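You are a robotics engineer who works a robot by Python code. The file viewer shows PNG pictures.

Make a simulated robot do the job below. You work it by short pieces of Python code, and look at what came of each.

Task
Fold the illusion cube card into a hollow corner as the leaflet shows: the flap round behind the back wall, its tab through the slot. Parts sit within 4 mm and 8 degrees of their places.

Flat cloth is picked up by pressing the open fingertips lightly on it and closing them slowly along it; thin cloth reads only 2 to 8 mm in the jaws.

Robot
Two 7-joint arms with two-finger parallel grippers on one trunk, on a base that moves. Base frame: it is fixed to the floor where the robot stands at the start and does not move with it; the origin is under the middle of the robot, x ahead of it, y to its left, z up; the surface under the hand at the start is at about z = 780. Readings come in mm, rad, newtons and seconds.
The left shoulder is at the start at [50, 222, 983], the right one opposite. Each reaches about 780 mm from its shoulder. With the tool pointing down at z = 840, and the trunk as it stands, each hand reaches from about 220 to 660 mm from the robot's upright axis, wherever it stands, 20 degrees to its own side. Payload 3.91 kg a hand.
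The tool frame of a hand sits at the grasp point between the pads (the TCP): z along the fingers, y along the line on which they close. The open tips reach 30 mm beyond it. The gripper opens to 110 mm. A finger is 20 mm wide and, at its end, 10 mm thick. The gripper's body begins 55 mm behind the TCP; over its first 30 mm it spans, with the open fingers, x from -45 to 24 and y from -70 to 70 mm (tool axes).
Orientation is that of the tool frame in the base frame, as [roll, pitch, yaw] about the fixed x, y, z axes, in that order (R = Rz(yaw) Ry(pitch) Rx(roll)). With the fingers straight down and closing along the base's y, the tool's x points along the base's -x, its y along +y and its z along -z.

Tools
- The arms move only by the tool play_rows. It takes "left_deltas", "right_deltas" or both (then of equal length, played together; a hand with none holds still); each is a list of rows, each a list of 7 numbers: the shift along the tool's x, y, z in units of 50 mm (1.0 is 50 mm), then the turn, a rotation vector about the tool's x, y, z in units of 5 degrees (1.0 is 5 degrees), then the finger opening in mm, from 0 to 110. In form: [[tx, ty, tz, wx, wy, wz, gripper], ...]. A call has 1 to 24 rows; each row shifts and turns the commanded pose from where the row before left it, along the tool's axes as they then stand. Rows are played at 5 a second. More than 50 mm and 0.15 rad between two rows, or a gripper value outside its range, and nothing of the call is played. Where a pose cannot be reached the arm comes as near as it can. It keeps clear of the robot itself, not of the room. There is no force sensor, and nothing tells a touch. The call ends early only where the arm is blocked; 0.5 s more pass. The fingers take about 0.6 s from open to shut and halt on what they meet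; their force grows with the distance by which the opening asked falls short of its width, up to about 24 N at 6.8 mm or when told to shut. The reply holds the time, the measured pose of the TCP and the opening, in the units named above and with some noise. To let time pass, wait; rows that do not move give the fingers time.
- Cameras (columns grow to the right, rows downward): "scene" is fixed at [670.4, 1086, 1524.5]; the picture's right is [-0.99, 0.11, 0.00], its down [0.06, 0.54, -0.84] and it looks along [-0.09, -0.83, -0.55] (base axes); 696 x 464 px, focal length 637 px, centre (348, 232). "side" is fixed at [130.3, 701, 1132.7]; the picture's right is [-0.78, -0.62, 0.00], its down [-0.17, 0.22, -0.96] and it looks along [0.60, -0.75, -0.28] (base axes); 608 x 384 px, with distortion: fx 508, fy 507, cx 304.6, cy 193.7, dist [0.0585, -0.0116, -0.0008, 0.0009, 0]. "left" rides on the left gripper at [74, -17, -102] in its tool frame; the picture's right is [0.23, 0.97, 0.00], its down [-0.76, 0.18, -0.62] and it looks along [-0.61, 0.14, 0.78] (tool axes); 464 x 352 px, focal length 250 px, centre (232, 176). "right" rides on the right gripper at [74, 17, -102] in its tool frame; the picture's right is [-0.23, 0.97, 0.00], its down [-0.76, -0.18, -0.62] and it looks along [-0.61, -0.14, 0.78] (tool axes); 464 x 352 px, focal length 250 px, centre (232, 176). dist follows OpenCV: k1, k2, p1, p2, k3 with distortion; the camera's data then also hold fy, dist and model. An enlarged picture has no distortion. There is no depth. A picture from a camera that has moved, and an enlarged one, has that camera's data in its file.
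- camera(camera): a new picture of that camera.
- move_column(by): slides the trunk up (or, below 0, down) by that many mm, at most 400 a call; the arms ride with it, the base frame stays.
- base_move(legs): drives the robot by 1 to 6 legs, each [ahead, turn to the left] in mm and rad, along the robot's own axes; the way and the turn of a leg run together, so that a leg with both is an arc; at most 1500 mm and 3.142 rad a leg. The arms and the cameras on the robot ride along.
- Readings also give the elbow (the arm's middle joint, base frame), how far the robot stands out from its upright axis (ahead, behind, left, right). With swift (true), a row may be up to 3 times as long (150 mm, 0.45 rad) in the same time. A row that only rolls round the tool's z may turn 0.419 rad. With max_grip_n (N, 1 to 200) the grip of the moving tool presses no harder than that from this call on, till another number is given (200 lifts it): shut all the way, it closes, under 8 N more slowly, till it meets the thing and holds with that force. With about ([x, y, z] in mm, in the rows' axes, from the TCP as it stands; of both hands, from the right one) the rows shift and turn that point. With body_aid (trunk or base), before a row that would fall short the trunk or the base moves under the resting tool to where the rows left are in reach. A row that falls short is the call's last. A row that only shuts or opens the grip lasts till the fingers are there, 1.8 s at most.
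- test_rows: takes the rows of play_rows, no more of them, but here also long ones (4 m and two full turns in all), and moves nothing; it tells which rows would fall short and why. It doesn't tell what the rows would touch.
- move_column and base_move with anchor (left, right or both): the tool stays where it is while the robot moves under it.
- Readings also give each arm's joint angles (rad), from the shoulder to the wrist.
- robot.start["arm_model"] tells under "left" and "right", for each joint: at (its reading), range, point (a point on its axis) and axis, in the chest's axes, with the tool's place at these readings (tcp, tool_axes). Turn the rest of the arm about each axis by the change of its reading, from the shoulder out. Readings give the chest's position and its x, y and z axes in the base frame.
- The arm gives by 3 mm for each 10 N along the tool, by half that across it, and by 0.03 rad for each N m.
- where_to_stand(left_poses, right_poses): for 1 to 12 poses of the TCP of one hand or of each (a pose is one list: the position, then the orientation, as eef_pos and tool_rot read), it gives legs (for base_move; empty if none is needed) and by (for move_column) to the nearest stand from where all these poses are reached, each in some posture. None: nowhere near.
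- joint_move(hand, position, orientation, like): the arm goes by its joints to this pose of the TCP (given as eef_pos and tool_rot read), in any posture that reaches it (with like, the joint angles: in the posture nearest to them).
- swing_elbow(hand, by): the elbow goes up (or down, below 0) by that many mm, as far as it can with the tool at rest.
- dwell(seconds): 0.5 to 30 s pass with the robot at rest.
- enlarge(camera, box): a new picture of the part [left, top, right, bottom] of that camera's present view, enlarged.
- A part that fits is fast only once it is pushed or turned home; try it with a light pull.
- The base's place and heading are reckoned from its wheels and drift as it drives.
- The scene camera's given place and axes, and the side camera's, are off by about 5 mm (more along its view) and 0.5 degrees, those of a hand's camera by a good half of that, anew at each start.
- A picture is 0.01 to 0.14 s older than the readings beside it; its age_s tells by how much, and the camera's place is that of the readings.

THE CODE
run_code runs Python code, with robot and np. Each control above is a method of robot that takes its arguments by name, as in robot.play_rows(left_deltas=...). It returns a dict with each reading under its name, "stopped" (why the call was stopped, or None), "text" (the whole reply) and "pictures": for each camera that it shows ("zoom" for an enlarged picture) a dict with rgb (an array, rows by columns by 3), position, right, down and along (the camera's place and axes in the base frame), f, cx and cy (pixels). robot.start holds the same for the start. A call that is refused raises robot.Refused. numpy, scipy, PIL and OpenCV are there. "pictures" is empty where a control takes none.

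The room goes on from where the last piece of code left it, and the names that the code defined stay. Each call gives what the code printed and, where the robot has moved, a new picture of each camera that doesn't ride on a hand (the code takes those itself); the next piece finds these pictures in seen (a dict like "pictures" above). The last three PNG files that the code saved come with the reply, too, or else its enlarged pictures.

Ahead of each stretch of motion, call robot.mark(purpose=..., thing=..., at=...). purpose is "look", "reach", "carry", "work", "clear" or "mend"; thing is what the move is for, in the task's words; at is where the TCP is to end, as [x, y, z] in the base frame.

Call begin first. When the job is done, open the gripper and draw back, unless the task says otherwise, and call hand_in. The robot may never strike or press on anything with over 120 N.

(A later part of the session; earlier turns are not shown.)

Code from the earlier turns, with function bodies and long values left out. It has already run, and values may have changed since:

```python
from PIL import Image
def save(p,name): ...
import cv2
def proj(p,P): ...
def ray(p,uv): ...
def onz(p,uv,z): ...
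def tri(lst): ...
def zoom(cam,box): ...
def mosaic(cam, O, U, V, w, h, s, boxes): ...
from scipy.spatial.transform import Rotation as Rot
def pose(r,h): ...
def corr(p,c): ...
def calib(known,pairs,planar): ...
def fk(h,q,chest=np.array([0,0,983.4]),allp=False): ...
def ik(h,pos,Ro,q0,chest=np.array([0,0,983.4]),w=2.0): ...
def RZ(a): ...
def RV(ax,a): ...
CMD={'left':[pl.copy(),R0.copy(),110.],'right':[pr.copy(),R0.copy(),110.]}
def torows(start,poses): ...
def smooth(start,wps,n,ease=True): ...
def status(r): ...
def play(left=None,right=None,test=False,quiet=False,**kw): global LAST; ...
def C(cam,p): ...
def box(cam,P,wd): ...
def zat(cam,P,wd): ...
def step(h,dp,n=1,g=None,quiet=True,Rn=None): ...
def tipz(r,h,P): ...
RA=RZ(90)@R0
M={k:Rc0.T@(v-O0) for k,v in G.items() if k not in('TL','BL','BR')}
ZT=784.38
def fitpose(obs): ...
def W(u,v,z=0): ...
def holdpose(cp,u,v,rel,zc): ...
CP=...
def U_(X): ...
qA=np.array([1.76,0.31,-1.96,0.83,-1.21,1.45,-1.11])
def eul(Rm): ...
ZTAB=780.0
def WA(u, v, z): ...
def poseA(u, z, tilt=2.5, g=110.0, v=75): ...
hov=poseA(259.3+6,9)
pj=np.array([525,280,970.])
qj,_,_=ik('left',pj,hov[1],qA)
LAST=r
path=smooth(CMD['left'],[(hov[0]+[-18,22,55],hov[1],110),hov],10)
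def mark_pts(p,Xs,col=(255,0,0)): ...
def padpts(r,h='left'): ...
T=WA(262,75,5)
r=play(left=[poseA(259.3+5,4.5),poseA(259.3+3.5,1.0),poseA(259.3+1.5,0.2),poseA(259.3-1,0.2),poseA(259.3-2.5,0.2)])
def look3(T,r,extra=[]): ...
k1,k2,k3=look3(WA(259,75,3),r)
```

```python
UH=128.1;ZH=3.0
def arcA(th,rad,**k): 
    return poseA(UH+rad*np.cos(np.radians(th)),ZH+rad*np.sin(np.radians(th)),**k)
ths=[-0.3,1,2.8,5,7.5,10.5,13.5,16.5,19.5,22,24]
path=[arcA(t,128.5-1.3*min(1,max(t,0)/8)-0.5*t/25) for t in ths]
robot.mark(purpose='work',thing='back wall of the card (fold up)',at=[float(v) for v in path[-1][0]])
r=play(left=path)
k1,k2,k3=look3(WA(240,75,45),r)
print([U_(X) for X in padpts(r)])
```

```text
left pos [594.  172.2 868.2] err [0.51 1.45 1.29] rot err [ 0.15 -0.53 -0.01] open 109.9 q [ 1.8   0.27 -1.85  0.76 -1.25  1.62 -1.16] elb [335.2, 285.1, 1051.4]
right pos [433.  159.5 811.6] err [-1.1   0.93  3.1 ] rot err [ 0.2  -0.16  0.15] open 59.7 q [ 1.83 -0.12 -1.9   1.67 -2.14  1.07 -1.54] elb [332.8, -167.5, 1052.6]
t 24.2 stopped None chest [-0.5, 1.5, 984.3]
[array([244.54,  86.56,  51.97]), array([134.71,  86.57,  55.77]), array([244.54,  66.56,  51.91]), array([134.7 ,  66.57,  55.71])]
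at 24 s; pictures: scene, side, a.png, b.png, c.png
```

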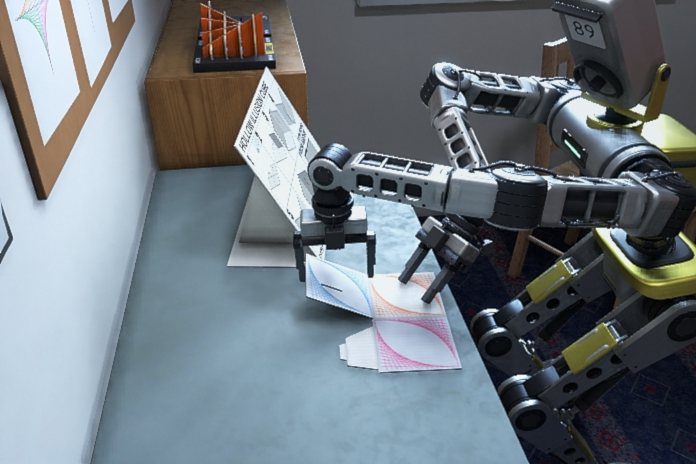

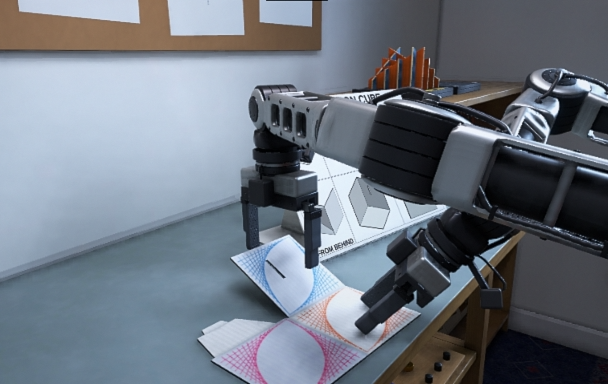

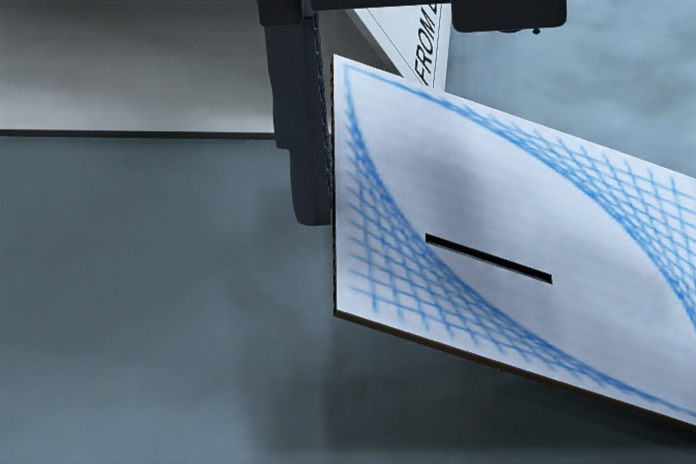

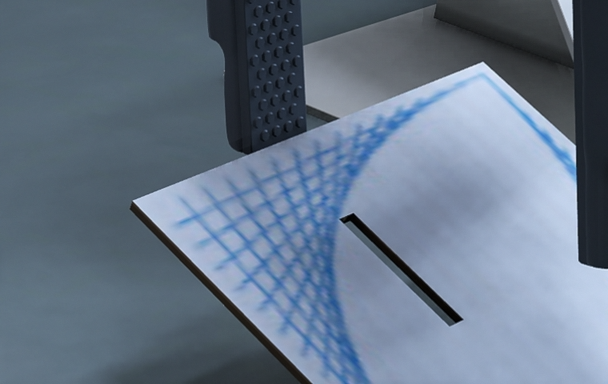

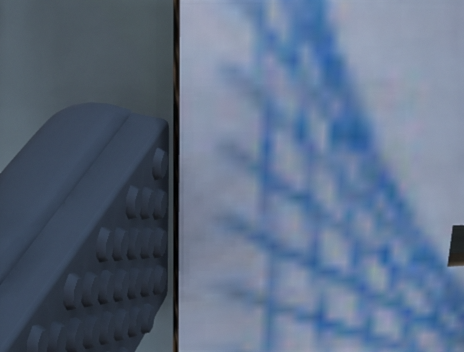

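```python
def T2(ks,uvs,kd,uvd):
    X,e=tri([(C('scene',ks),uvs),(C('side',kd),uvd)]);return X,e
for nm,a_,b_ in (('far right top',(333.5,54.5),(483,62.5)),('far left top',(337,309.5),(133.5,200)),('far left bot',(333.5,316),(129.5,208)),('pad',(329,225),(248,154))):
    X,e=T2(k1,a_,k2,b_);print(nm,U_(X),e)
```

```text
far right top [243.74   2.25  54.71] [array([-0. ,  0.3]), array([0.2, 0.1])]
far left top [242.81 129.49  54.89] [array([-0. , -0.1]), array([-0.1,  0.6])]
far left bot [243.9  129.88  52.71] [array([-0. ,  0.3]), array([0.2, 0.1])]
pad [245.15  89.02  54.07] [array([-0. ,  0.5]), array([ 0.3, -0.1])]
at 24 s; pictures: none, as the robot has not moved
```

```python
ths=[26.5,30,34,38,42,45.5,48.5,50]
path=[arcA(t,126.7-0.3*(t-24)/26) for t in ths]+[arcA(50,130),arcA(49,135)]
robot.mark(purpose='work',thing='back wall of the card (fold up)',at=[float(v) for v in path[-1][0]])
r=play(left=path)
k1=zat('scene',WA(210,70,80),140);k2=zat('side',WA(210,70,80),160)
save(k1,'a.png');save(k2,'b.png')
print([U_(X) for X in padpts(r)])
```

```text
left pos [566.3 172.2 918.6] err [-0.03  0.09  1.34] rot err [ 0.11 -0.12 -0.13] open 109.9 q [ 1.92  0.35 -1.84  0.93 -1.2   1.69 -1.07] elb [318.1, 306.5, 1075.7]
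right pos [434.8 158.4 812.3] err [ 0.7  -0.17  3.8 ] rot err [ 0.29 -0.24  0.18] open 59.7 q [ 1.83 -0.12 -1.9   1.67 -2.14  1.07 -1.54] elb [332.8, -167.5, 1052.6]
t 26.5 stopped None chest [-0.6, 1.5, 984.6]
[array([216.67,  85.04, 101.98]), array([106.87,  85.27, 106.55]), array([216.63,  65.04, 101.94]), array([106.82,  65.27, 106.51])]
at 27 s; pictures: scene, side, a.png, b.png
```

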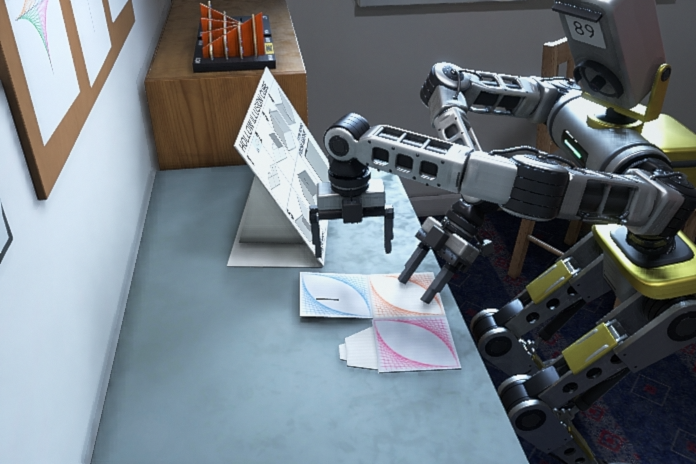

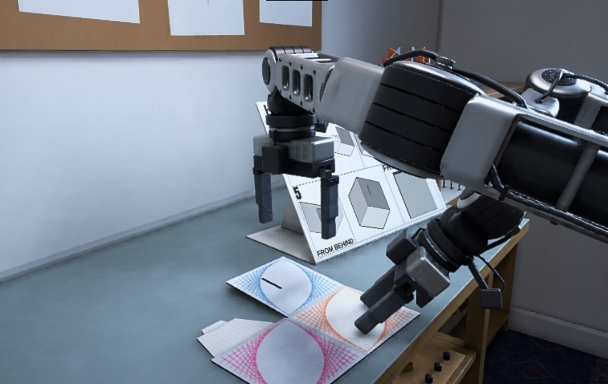

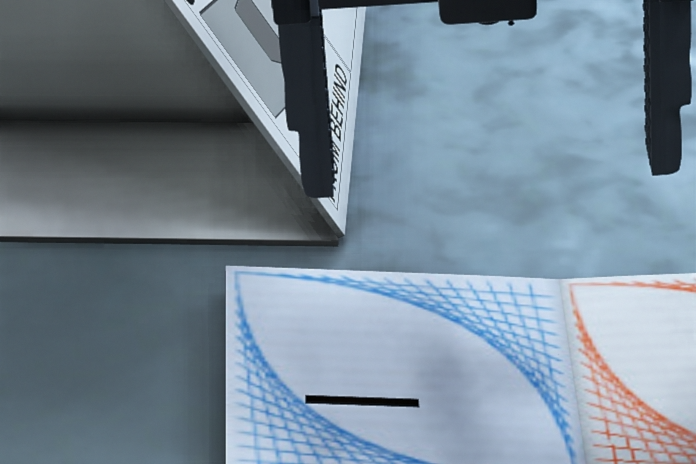

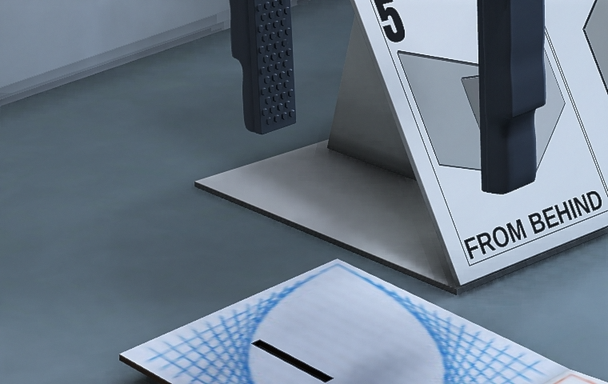

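```python
k1=zat('scene',WA(195,64,8),116);k2=zat('side',WA(215,84,8),110);k3=zat('scene',W(66,195),130);k4=zat('scene',W(55,65),116)
save(k1,'a.png');save(k2,'b.png');save(k3,'c.png')
```

```text
at 27 s; pictures: a.png, b.png, c.png
```

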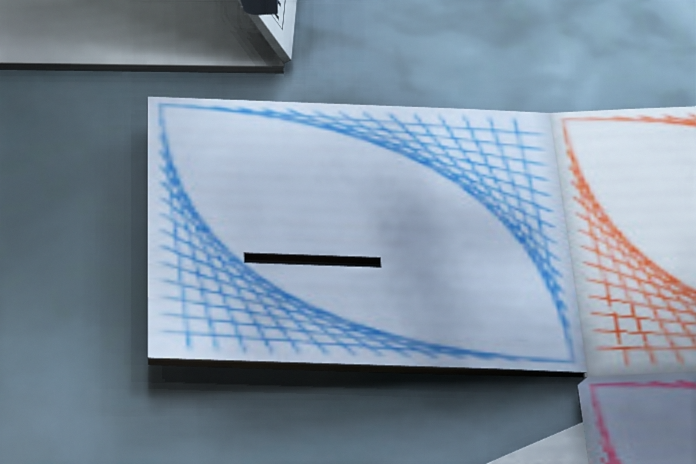

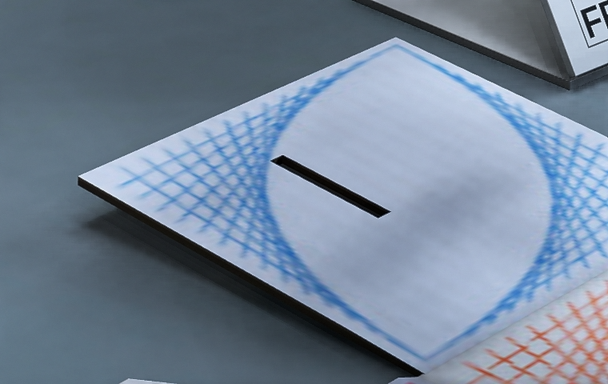

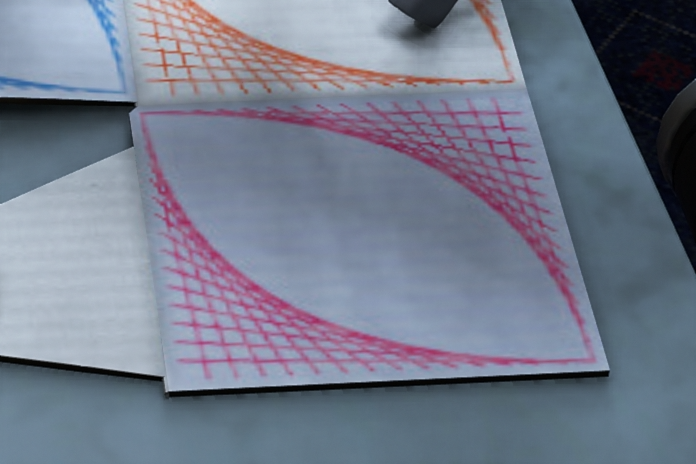

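```python
A1,e=T2(k1,(148.5,97),k2,(396.5,37.5));A2,e2=T2(k1,(148,358),k2,(78,177));print(U_(A1),e,U_(A2),e2)
save(k4,'a.png')
c1,c3=C('scene',k1),C('scene',k3)
print(U_(onz(c3,(168,391.5),ZT)),U_(onz(c3,(609,371),ZT)),U_(onz(c1,(551.5,112.5),ZT)))
```

```text
[256.46   2.63  12.22] [array([-0. ,  0.2]), array([0.1, 0.2])] [255.72 130.09  12.12] [array([-0. ,  0.5]), array([ 0.3, -0. ])]
[129.34 260.65  -0.  ] [ -3.88 259.58   0.  ] [126.91   1.84   0.  ]
at 27 s; pictures: a.png
```

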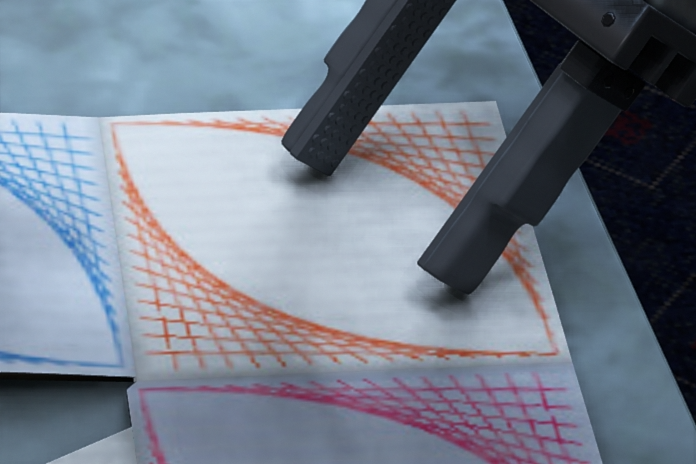

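```python
c4=C('scene',k4)
CP=fitpose([('pink_far_left',c3,(168,391.5)),('pink_near_left',c3,(609,371)),('orange_near_right',c4,(495.5,101))])
print(U_(A1),U_(A2))
ZTAB=781.5;UH=129.7;ZH=1.4;LW=129.7
def Kc(th,rad=LW): # outer corner of the wall's top edge (or a point on its back)
    t=np.radians(th);return np.array([UH+rad*np.cos(t)+1.5*np.sin(t),ZH+rad*np.sin(t)-1.5*np.cos(t)])
def pushA(th,al,ov,pre,g=110.,v=72):
    a=np.radians(al);zt=np.array([-np.sin(a),-np.cos(a)]);nn=np.array([-np.cos(a),np.sin(a)])
    if th+al<=90: T=Kc(th)+ov*zt+pre*nn
    else: T=Kc(th,LW-ov)+pre*nn
    return poseA(T[0],T[1]-1.0,tilt=al,g=g,v=v)
c=CMD['left']
down=smooth(c,[poseA(250,65,tilt=3,v=73),poseA(263,22,tilt=4,v=72),pushA(5.4,4,9,-2.5)],8)+[pushA(5.4,4,9,-0.5),pushA(5.4,4,9,1.0)]
up=[pushA(*a_) for a_ in [(7,4,9,1.3),(10,4,9,1.5),(14,4.5,9,1.7),(19,5.5,9,1.8),(25,7,9,1.8),(31,9,9,1.8),(37,11,9,1.8),(43,13,9.5,1.8)]]
up+=[pushA(*a_) for a_ in [(50,15,12,1.5,104,74),(57,17,16,1.2,95,79),(65,19,20,1,84,86),(73,21,23,1,72,94),(82,23,24,1,60,101),(91,25,24,1,50,106),(99,25,24,1,45,108),(105,25,24,1,45,108),(108.5,25,24,1,45,108),(110,25,24,1,45,108)]]
play(left=down+up[:14],test=True)
q=np.array(LAST['left_joint angles'])
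for p,Rm,g in down+up:
    q,e1,e2=ik('left',p,Rm,q);print(U_(p+Rm@[0,-g/2,30]),U_(p+Rm@[0,g/2+10,30]),q,round(e1,1))
```

```text
pose [397.69 105.89  -2.42] res [ 0.03  0.25  0.1  -0.34 -0.13  0.09]
[258.56   0.19  12.22] [258.8  127.65  12.12]
left_deltas 24 max step 18.914594440675174 max turn 0.034906585039886674
every row is in reach
[225.67  72.99  94.77] [105.79  73.68 100.1 ] [ 1.91  0.33 -1.85  0.88 -1.2   1.69 -1.09] 0.0
[235.14  73.12  84.79] [115.27  73.47  90.34] [ 1.88  0.29 -1.85  0.81 -1.21  1.68 -1.13] 0.0
[245.07  73.12  71.26] [125.21  73.18  77.23] [ 1.84  0.25 -1.86  0.72 -1.22  1.67 -1.17] 0.0
[253.18  72.83  55.14] [133.36  72.83  61.74] [ 1.8   0.21 -1.87  0.63 -1.22  1.66 -1.21] 0.0
[260.03  72.29  37.14] [140.28  72.29  44.88] [ 1.75  0.16 -1.87  0.53 -1.23  1.65 -1.26] 0.0
[262.98  72.    20.41] [143.27  72.    28.78] [ 1.72  0.13 -1.88  0.48 -1.23  1.64 -1.29] 0.0
[262.29  71.99   7.26] [142.58  71.99  15.63] [ 1.7   0.15 -1.88  0.51 -1.23  1.61 -1.27] 0.0
[260.83  72.    -0.92] [141.12  72.     7.45] [ 1.69  0.16 -1.88  0.54 -1.24  1.59 -1.26] 0.0
[258.84  72.    -0.78] [139.13  72.     7.59] [ 1.7   0.18 -1.88  0.58 -1.24  1.59 -1.24] 0.0
[257.34  72.    -0.68] [137.63  72.     7.69] [ 1.7   0.19 -1.88  0.6  -1.24  1.58 -1.23] 0.0
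[256.69  72.     2.95] [136.98  72.    11.32] [ 1.71  0.19 -1.88  0.61 -1.24  1.59 -1.23] 0.0
[255.57  72.     9.69] [135.86  72.    18.06] [ 1.72  0.2  -1.88  0.62 -1.23  1.6  -1.22] 0.0
[253.51  72.    18.6 ] [133.88  72.    28.02] [ 1.74  0.19 -1.88  0.61 -1.23  1.62 -1.22] 0.0
[250.17  72.    29.54] [130.72  72.    41.04] [ 1.75  0.18 -1.87  0.59 -1.22  1.66 -1.23] 0.0
[245.    72.    42.26] [125.89  72.    56.88] [ 1.77  0.17 -1.87  0.55 -1.21  1.72 -1.25] 0.0
[238.46  72.    54.43] [119.94  72.    73.2 ] [ 1.78  0.14 -1.86  0.5  -1.19  1.78 -1.27] 0.0
[230.7   72.    65.89] [112.91  72.    88.78] [ 1.8   0.12 -1.86  0.46 -1.18  1.84 -1.29] 0.0
[221.69  72.    76.03] [104.76  72.   103.02] [ 1.81  0.12 -1.86  0.44 -1.17  1.9  -1.29] 0.0
[209.66  74.    84.71] [ 99.55  74.   114.21] [ 1.83  0.12 -1.86  0.44 -1.16  1.95 -1.29] 0.0
[195.77  79.    90.53] [ 95.36  79.   121.23] [ 1.84  0.14 -1.85  0.46 -1.15  1.98 -1.28] 0.0
[178.42  86.    95.85] [ 89.54  86.   126.45] [ 1.88  0.18 -1.95  0.54 -1.05  1.99 -1.26] 0.0
[161.4   94.    99.48] [ 84.84  94.   128.86] [ 1.91  0.21 -2.04  0.6  -0.95  1.99 -1.26] 0.0
[144.98 101.   102.37] [ 80.54 101.   129.72] [ 1.94  0.23 -2.12  0.65 -0.87  1.99 -1.26] 0.0
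[128.45 106.   103.65] [ 74.07 106.   129.01] [ 1.97  0.26 -2.17  0.71 -0.82  1.99 -1.25] 0.0
[113.74 108.   102.58] [ 63.89 108.   125.82] [ 2.01  0.32 -2.17  0.85 -0.81  1.94 -1.2 ] 0.0
[102.89 108.   100.43] [ 53.04 108.   123.67] [ 2.03  0.36 -2.17  0.95 -0.81  1.91 -1.15] 0.0
[ 96.68 108.    98.66] [ 46.83 108.   121.9 ] [ 2.05  0.39 -2.17  1.   -0.81  1.89 -1.13] 0.0
[ 94.05 108.    97.78] [ 44.2  108.   121.03] [ 2.05  0.4  -2.17  1.02 -0.8   1.89 -1.12] 0.0
at 27 s; pictures: scene, side
```

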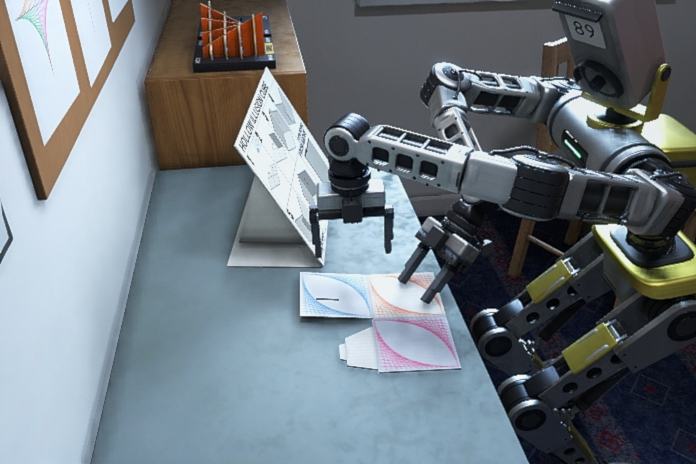

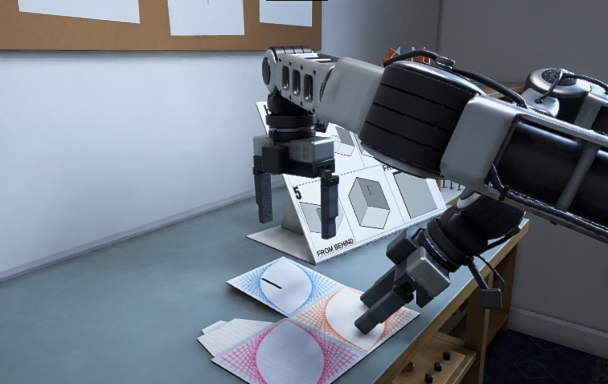

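```python
up=[pushA(*a_) for a_ in [(7,4,9,1.3),(10,4,9,1.5),(14,4.5,9,1.7),(19,5,9,1.8),(25,6,9,1.8),(31,7,9,1.8),(37,8,9,1.8),(43,9,9,1.8),(49,10,10,1.7)]]
up+=[pushA(*a_) for a_ in [(56,11,14,1.4,104,75),(63,12,18,1.2,95,80),(71,13,22,1,84,87),(79,14,24,1,72,94),(87,15,24,1,60,100),(95,15,24,1,48,103),(102,15,24,1,40,104),(107,15,24,1,36,104),(110,15,24,1,36,104)]]
robot.mark(purpose='mend',thing='back wall of the card (finger behind its edge again)',at=[float(v) for v in down[-1][0]])
r=play(left=down,quiet=True)
t_=robot.test_rows(left_deltas=torows(CMD['left'],up))['text'];print(t_)
k0=zat('scene',WA(255,72,10),116);save(k0,'c.png')
if 'every row' in t_:
    robot.mark(purpose='work',thing='back wall of the card (fold up)',at=[float(v) for v in up[-1][0]])
    r=play(left=up)
    k1=zat('scene',WA(110,70,80),160);k2=zat('side',WA(110,70,80),260)
    save(k1,'a.png');save(k2,'b.png')
    print([U_(X) for X in padpts(r)])
```

```text
every row is in reach
left pos [487.3 206.  916.5] err [ 0.92 -0.23  0.87] rot err [ 0.    0.1  -0.05] open 36.2 q [ 1.96  0.55 -1.85  1.24 -1.08  1.83 -0.94] elb [294.9, 359.6, 1081.8]
right pos [433.5 160.1 811.1] err [-0.6   1.53  2.6 ] rot err [ 0.3  -0.36  0.38] open 60.0 q [ 1.83 -0.12 -1.9   1.67 -2.14  1.07 -1.54] elb [335.1, -166.9, 1052.7]
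t 33.0 stopped None chest [-0.9, 0.4, 982.9]
[array([ 94.97, 113.8 ,  98.44]), array([ 60.02, 113.83, 107.87]), array([94.95, 93.8 , 98.44]), array([ 60.  ,  93.83, 107.87])]
at 33 s; pictures: scene, side, c.png, a.png, b.png
```

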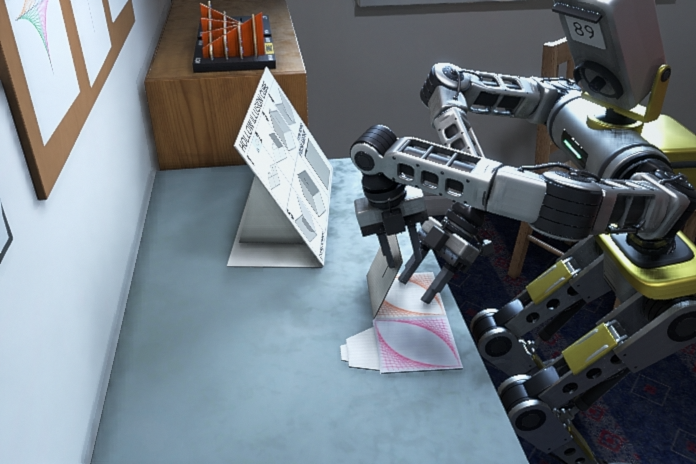

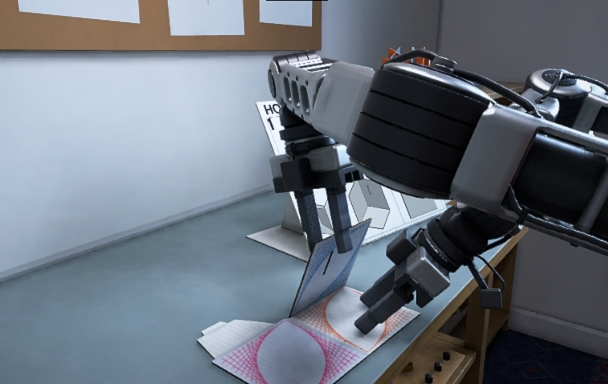

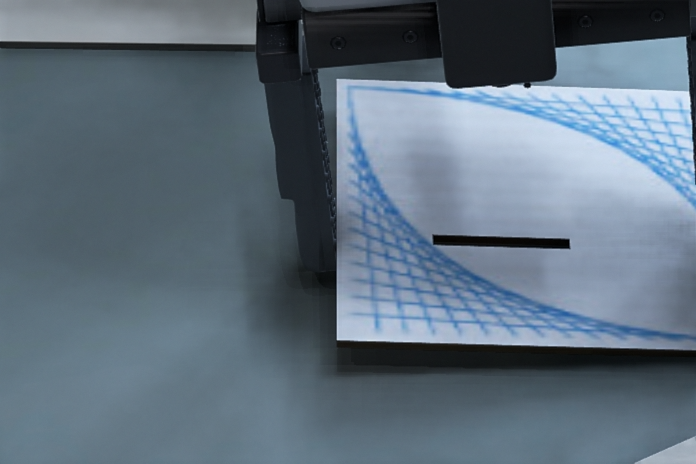

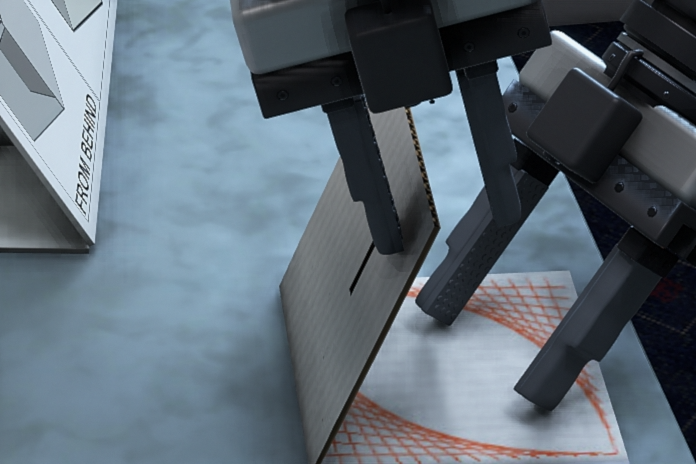

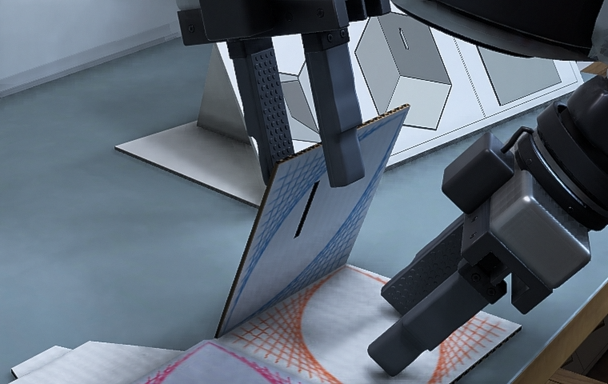

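```python
B1,e=T2(k1,(410,106),k2,(410,106));B2,e2=T2(k1,(439.5,226),k2,(277.5,164));print(U_(B1),e,U_(B2),e2)
back=[pushA(*a_) for a_ in [(107,14,24,1,38,104),(102,12,24,1,42,104),(96,10,24,1,46,104),(90,8,24,1,50,104),(86,7,24,1,50,104),(84,6,24,1,50,104)]]
robot.mark(purpose='work',thing='back wall of the card (let it settle upright)',at=[float(v) for v in back[-1][0]])
r=play(left=back)
k1=zat('scene',WA(110,90,70),160);k2=zat('side',WA(110,90,70),260)
save(k1,'a.png');save(k2,'b.png');save(robot.camera(camera='left')['pictures']['left'],'c.png')
print([U_(X) for X in padpts(r)])
```

```text
[ 77.27  19.89 116.17] [array([  5.6, -23. ]), array([-8.8, 14.2])] [ 82.34 128.4  120.15] [array([-0.2,  1.5]), array([ 0.6, -0.8])]
left pos [521.6 205.8 920.7] err [0.1  1.06 1.28] rot err [ 0.05 -0.12  0.06] open 50.5 q [ 1.96  0.53 -1.83  1.18 -1.18  1.73 -0.98] elb [298.3, 355.9, 1079.9]
right pos [433.6 160.  811.1] err [-0.5   1.43  2.6 ] rot err [ 0.31 -0.29  0.3 ] open 60.0 q [ 1.83 -0.12 -1.9   1.67 -2.14  1.07 -1.54] elb [335.1, -166.9, 1052.7]
t 34.6 stopped None chest [-0.9, 0.5, 982.9]
[array([141.61, 115.11, 103.9 ]), array([ 91.38, 115.06, 109.07]), array([141.63,  95.11, 103.88]), array([ 91.4 ,  95.06, 109.05])]
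at 35 s; pictures: scene, side, a.png, b.png, c.png
```

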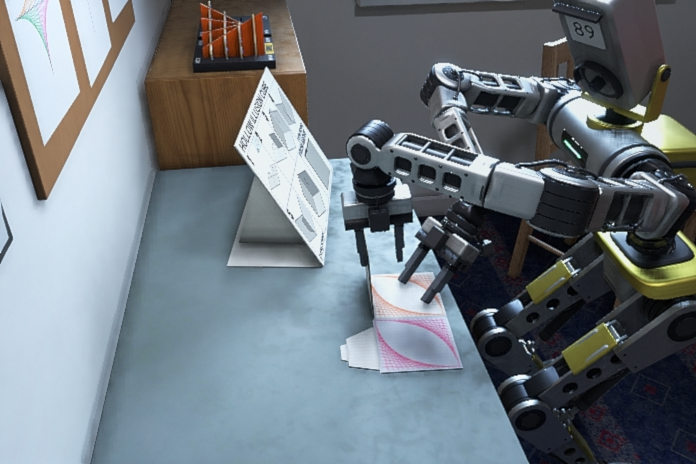

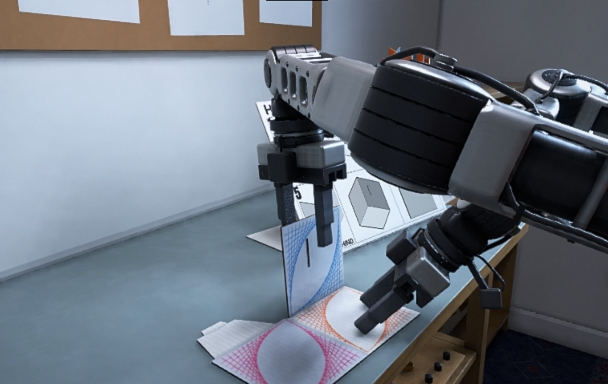

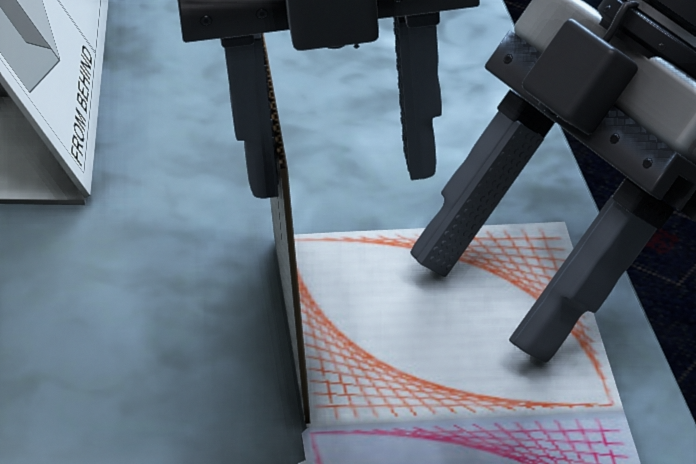

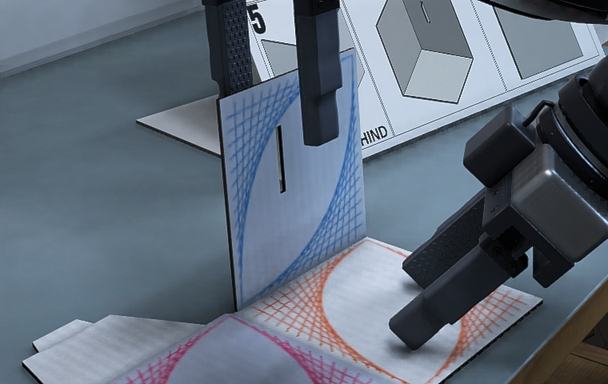

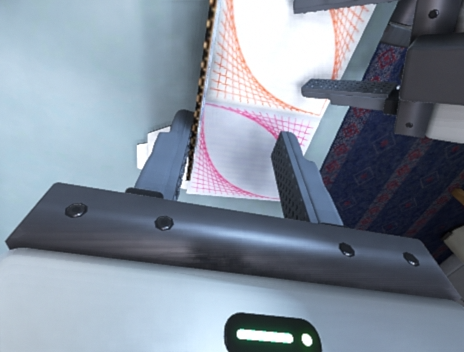

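```python
save(zoom('left',[150,90,240,190]),'a.png');save(zat('scene',WA(140,115,120),116),'b.png')
B2,e2=T2(k1,(287,166),k2,(220.5,99));print(U_(B2),e2)
```

```text
[139.59 127.98 128.06] [array([-0.1,  0.9]), array([ 0.3, -0.4])]
at 35 s; pictures: a.png, b.png
```

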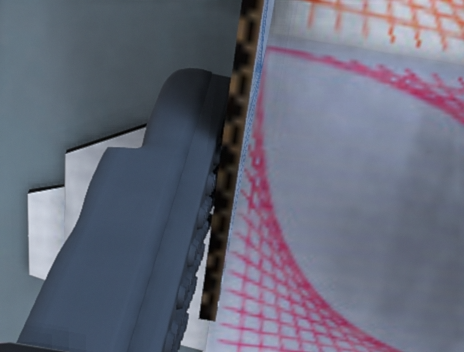

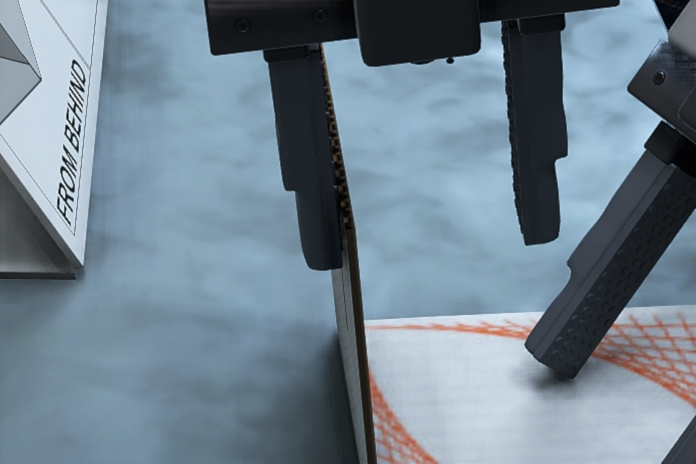

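```python
back=[pushA(*a_) for a_ in [(80,6,24,1,50,104),(74,6,24,1,50,104),(68,6,24,1,50,104),(63,6,24,1,50,104),(60,6,24,1,50,104)]]
robot.mark(purpose='work',thing='back wall of the card (let it settle)',at=[float(v) for v in back[-1][0]])
r=play(left=back)
k1=zat('scene',WA(160,90,80),140);k2=zat('side',WA(160,90,80),220)
save(k1,'a.png');save(k2,'b.png');save(robot.camera(camera='left')['pictures']['left'],'c.png')
print([U_(X) for X in padpts(r)])
```

```text
left pos [572.8 202.6 902. ] err [ 0.25  0.01 -0.16] rot err [-0.05  0.11  0.06] open 50.6 q [ 1.87  0.35 -1.84  0.81 -1.21  1.75 -1.17] elb [326.3, 304.1, 1064.3]
right pos [433.6 160.  811.1] err [-0.5   1.43  2.6 ] rot err [ 0.31 -0.29  0.3 ] open 60.0 q [ 1.83 -0.12 -1.9   1.67 -2.14  1.07 -1.54] elb [335.1, -166.9, 1052.7]
t 35.8 stopped None chest [-0.8, 0.4, 982.9]
[array([192.82, 114.02,  85.09]), array([142.51, 113.97,  90.47]), array([192.84,  94.02,  85.11]), array([142.53,  93.97,  90.49])]
at 36 s; pictures: scene, side, a.png, b.png, c.png
```

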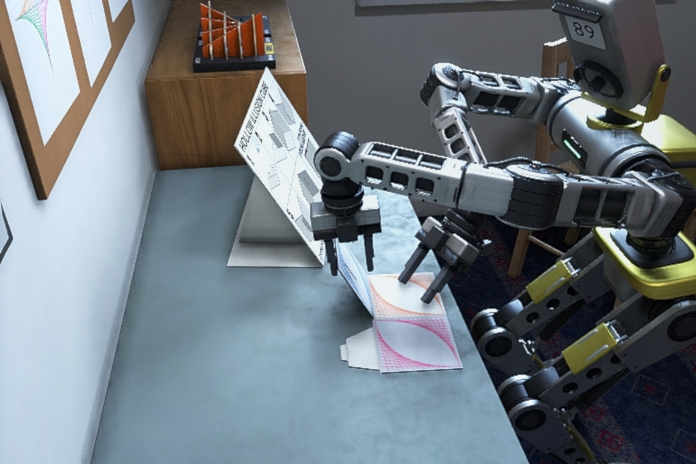

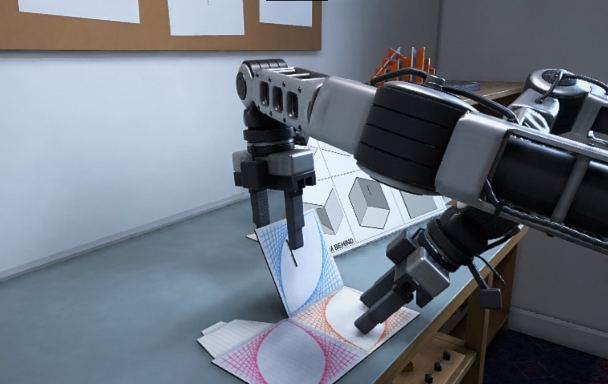

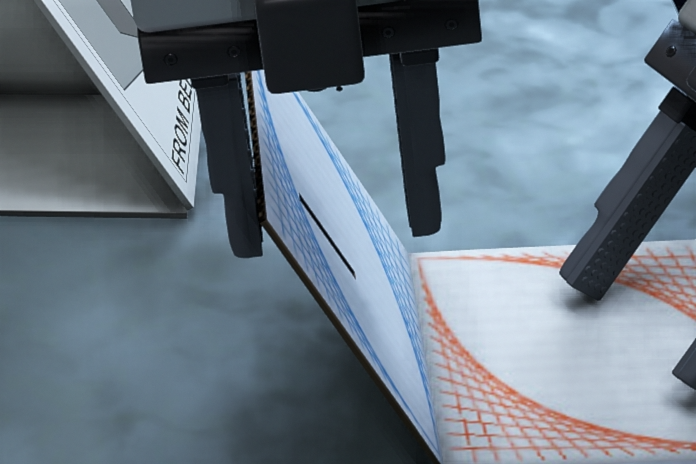

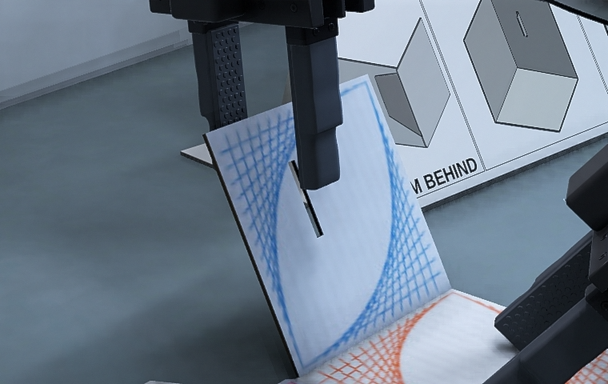

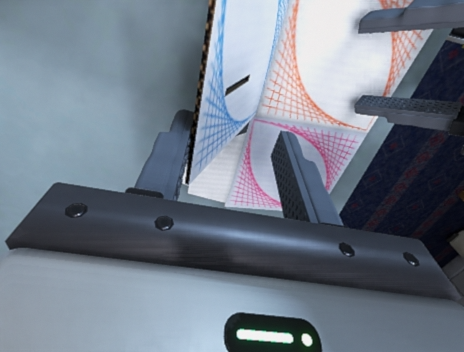

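```python
save(zoom('left',[150,90,240,190]),'c.png')
back=[pushA(*a_) for a_ in [(57,6,24,0,60,104),(52,5,24,-1,72,104),(46,5,24,-1,84,104),(40,4,23,-1,96,104),(35,4,22,-1,100,104),(32,4,22,-1,100,104)]]
robot.mark(purpose='work',thing='back wall of the card (let it settle)',at=[float(v) for v in back[-1][0]])
r=play(left=back)
k1=zat('scene',WA(190,90,60),140);k2=zat('side',WA(190,90,60),200)
save(k1,'a.png');save(k2,'b.png')
print([U_(X) for X in padpts(r)])
```

```text
left pos [594.1 202.  861.2] err [0.02 0.32 0.44] rot err [-0.11  0.11  0.12] open 100.4 q [ 1.78  0.3  -1.85  0.71 -1.25  1.66 -1.23] elb [334.7, 293.5, 1041.4]
right pos [433.7 159.9 811.1] err [-0.4   1.33  2.6 ] rot err [ 0.36 -0.39  0.24] open 60.0 q [ 1.83 -0.12 -1.9   1.67 -2.14  1.07 -1.54] elb [335.1, -166.9, 1052.7]
t 37.4 stopped None chest [-0.9, 0.4, 982.9]
[array([240.08, 114.36,  43.29]), array([139.94, 114.17,  50.47]), array([240.12,  94.36,  43.33]), array([139.98,  94.17,  50.51])]
at 37 s; pictures: scene, side, c.png, a.png, b.png
```

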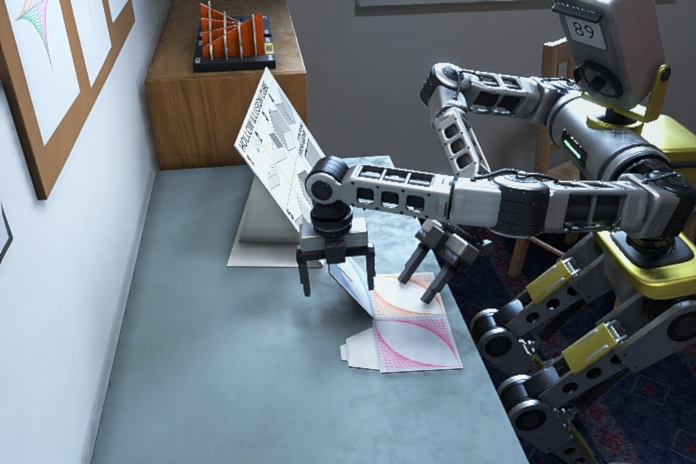

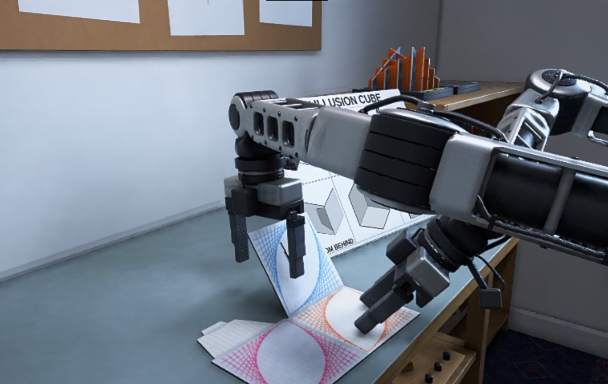

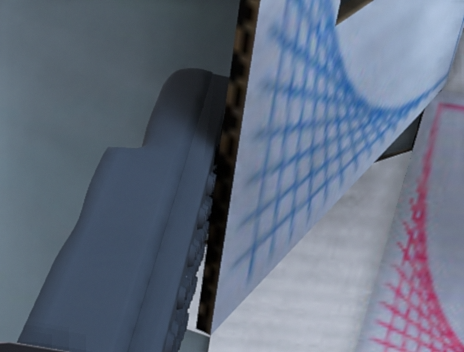

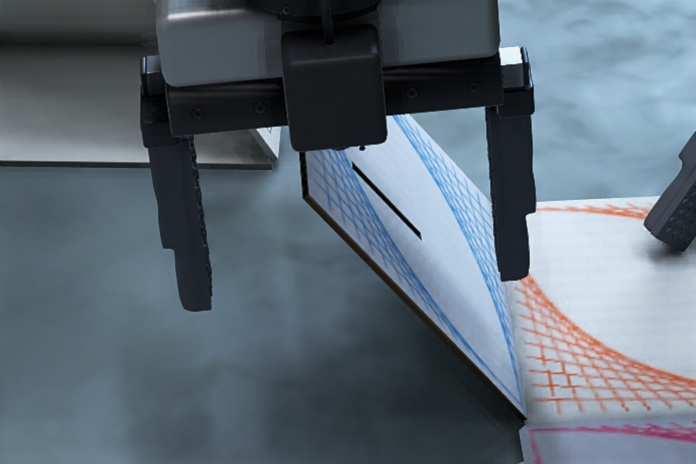

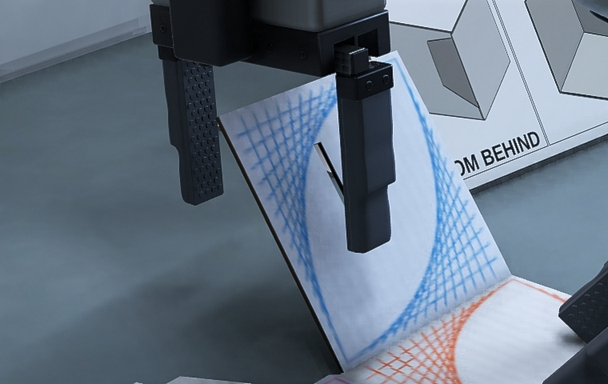

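```python
B2,e2=T2(k1,(308.5,193.5),k2,(219,119));print(U_(B2),e2)
k3=zat('scene',W(90,195),150);k4=zat('scene',W(55,65),116);save(k3,'a.png');save(k4,'b.png')
print(proj(C('scene',k3),[W(*M[n][:2]) for n in('pink_far_left','pink_near_left','flap_top','tab_top')]),proj(C('scene',k4),W(0,0)))
```

```text
[205.   128.54 102.52] [array([-0.2,  2.5]), array([ 0.9, -1.4])]
[[247.65 366.93]
 [629.33 347.92]
 [100.98 335.11]
 [ 67.22 304.12]] [[486.82 100.05]]
at 37 s; pictures: a.png, b.png
```

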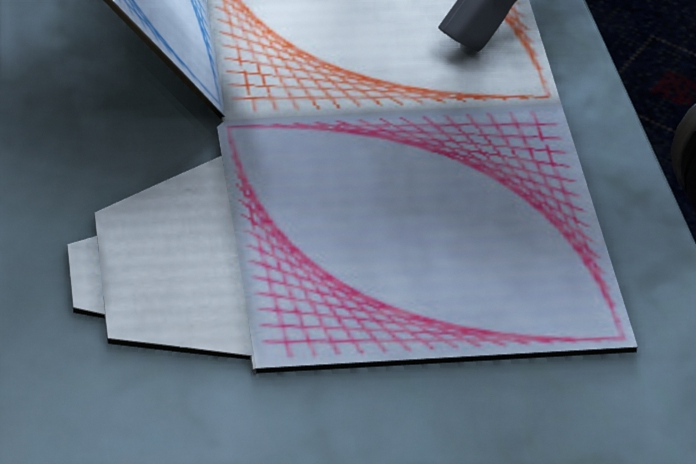

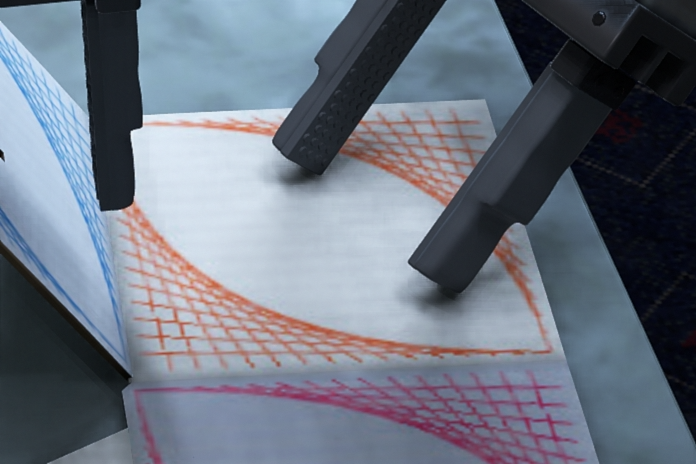

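```python
c3,c4=C('scene',k3),C('scene',k4)
CP=fitpose([('pink_far_left',c3,(255.5,369)),('pink_near_left',c3,(636.5,347.5)),('orange_near_right',c4,(486,99)),('flap_top',c3,(108,338.5)),('tab_top',c3,(73.5,308))])
up=[pushA(*a_) for a_ in [(36,4,22,0,98,104),(44,5,24,0,88,104),(53,7,24,0,76,104),(63,9,24,1,64,104),(74,11,24,1,54,104),(85,13,24,1,46,104),(96,15,24,1,40,104),(106,15,24,1,34,104),(113,15,24,1,32,104),(117,15,24,1,32,104),(118,15,24,1,32,104)]]
robot.mark(purpose='work',thing='back wall of the card (set the crease)',at=[float(v) for v in up[-1][0]])
r=play(left=up)
k1=zat('scene',WA(90,90,70),160);k2=zat('side',WA(90,90,70),260)
save(k1,'a.png')
robot.dwell(seconds=6)
back=[pushA(*a_) for a_ in [(115,14,24,1,36,104),(109,13,24,1,44,104),(101,11,24,1,52,104),(93,9,24,1,58,104),(87,7,24,1,60,104),(84,6,24,1,60,104)]]
r=play(left=back)
k1b=zat('scene',WA(130,110,100),116);save(k1b,'b.png');save(zoom('left',[140,90,240,190]),'c.png')
```

```text
pose [398.   105.77  -1.79] res [ 0.03  0.08 -0.04 -0.19  0.13  0.3  -0.03 -0.02 -0.09 -0.18]
left pos [475.4 206.9 910.7] err [ 1.44 -0.55  1.39] rot err [0.06 0.1  0.  ] open 32.6 q [ 1.96  0.59 -1.84  1.32 -1.09  1.82 -0.89] elb [288.5, 372.9, 1077.1]
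right pos [433.8 159.9 811.1] err [-0.3   1.33  2.6 ] rot err [ 0.29 -0.43  0.16] open 60.0 q [ 1.83 -0.12 -1.9   1.67 -2.14  1.07 -1.54] elb [335.1, -166.9, 1052.7]
t 40.2 stopped None chest [-1.2, -0.9, 983.6]
left pos [516.  205.9 919.4] err [ 0.26 -0.24 -0.54] rot err [-0.12 -0.23 -0.05] open 59.8 q [ 1.96  0.56 -1.82  1.23 -1.19  1.73 -0.95] elb [296.4, 362.2, 1080.9]
right pos [434.  159.8 811.1] err [-0.1   1.23  2.6 ] rot err [ 0.29 -0.43  0.16] open 60.0 q [ 1.83 -0.12 -1.9   1.67 -2.14  1.07 -1.54] elb [335.1, -166.9, 1052.7]
t 48.0 stopped None chest [-1.2, -0.9, 983.6]
at 48 s; pictures: scene, side, a.png, b.png, c.png
```

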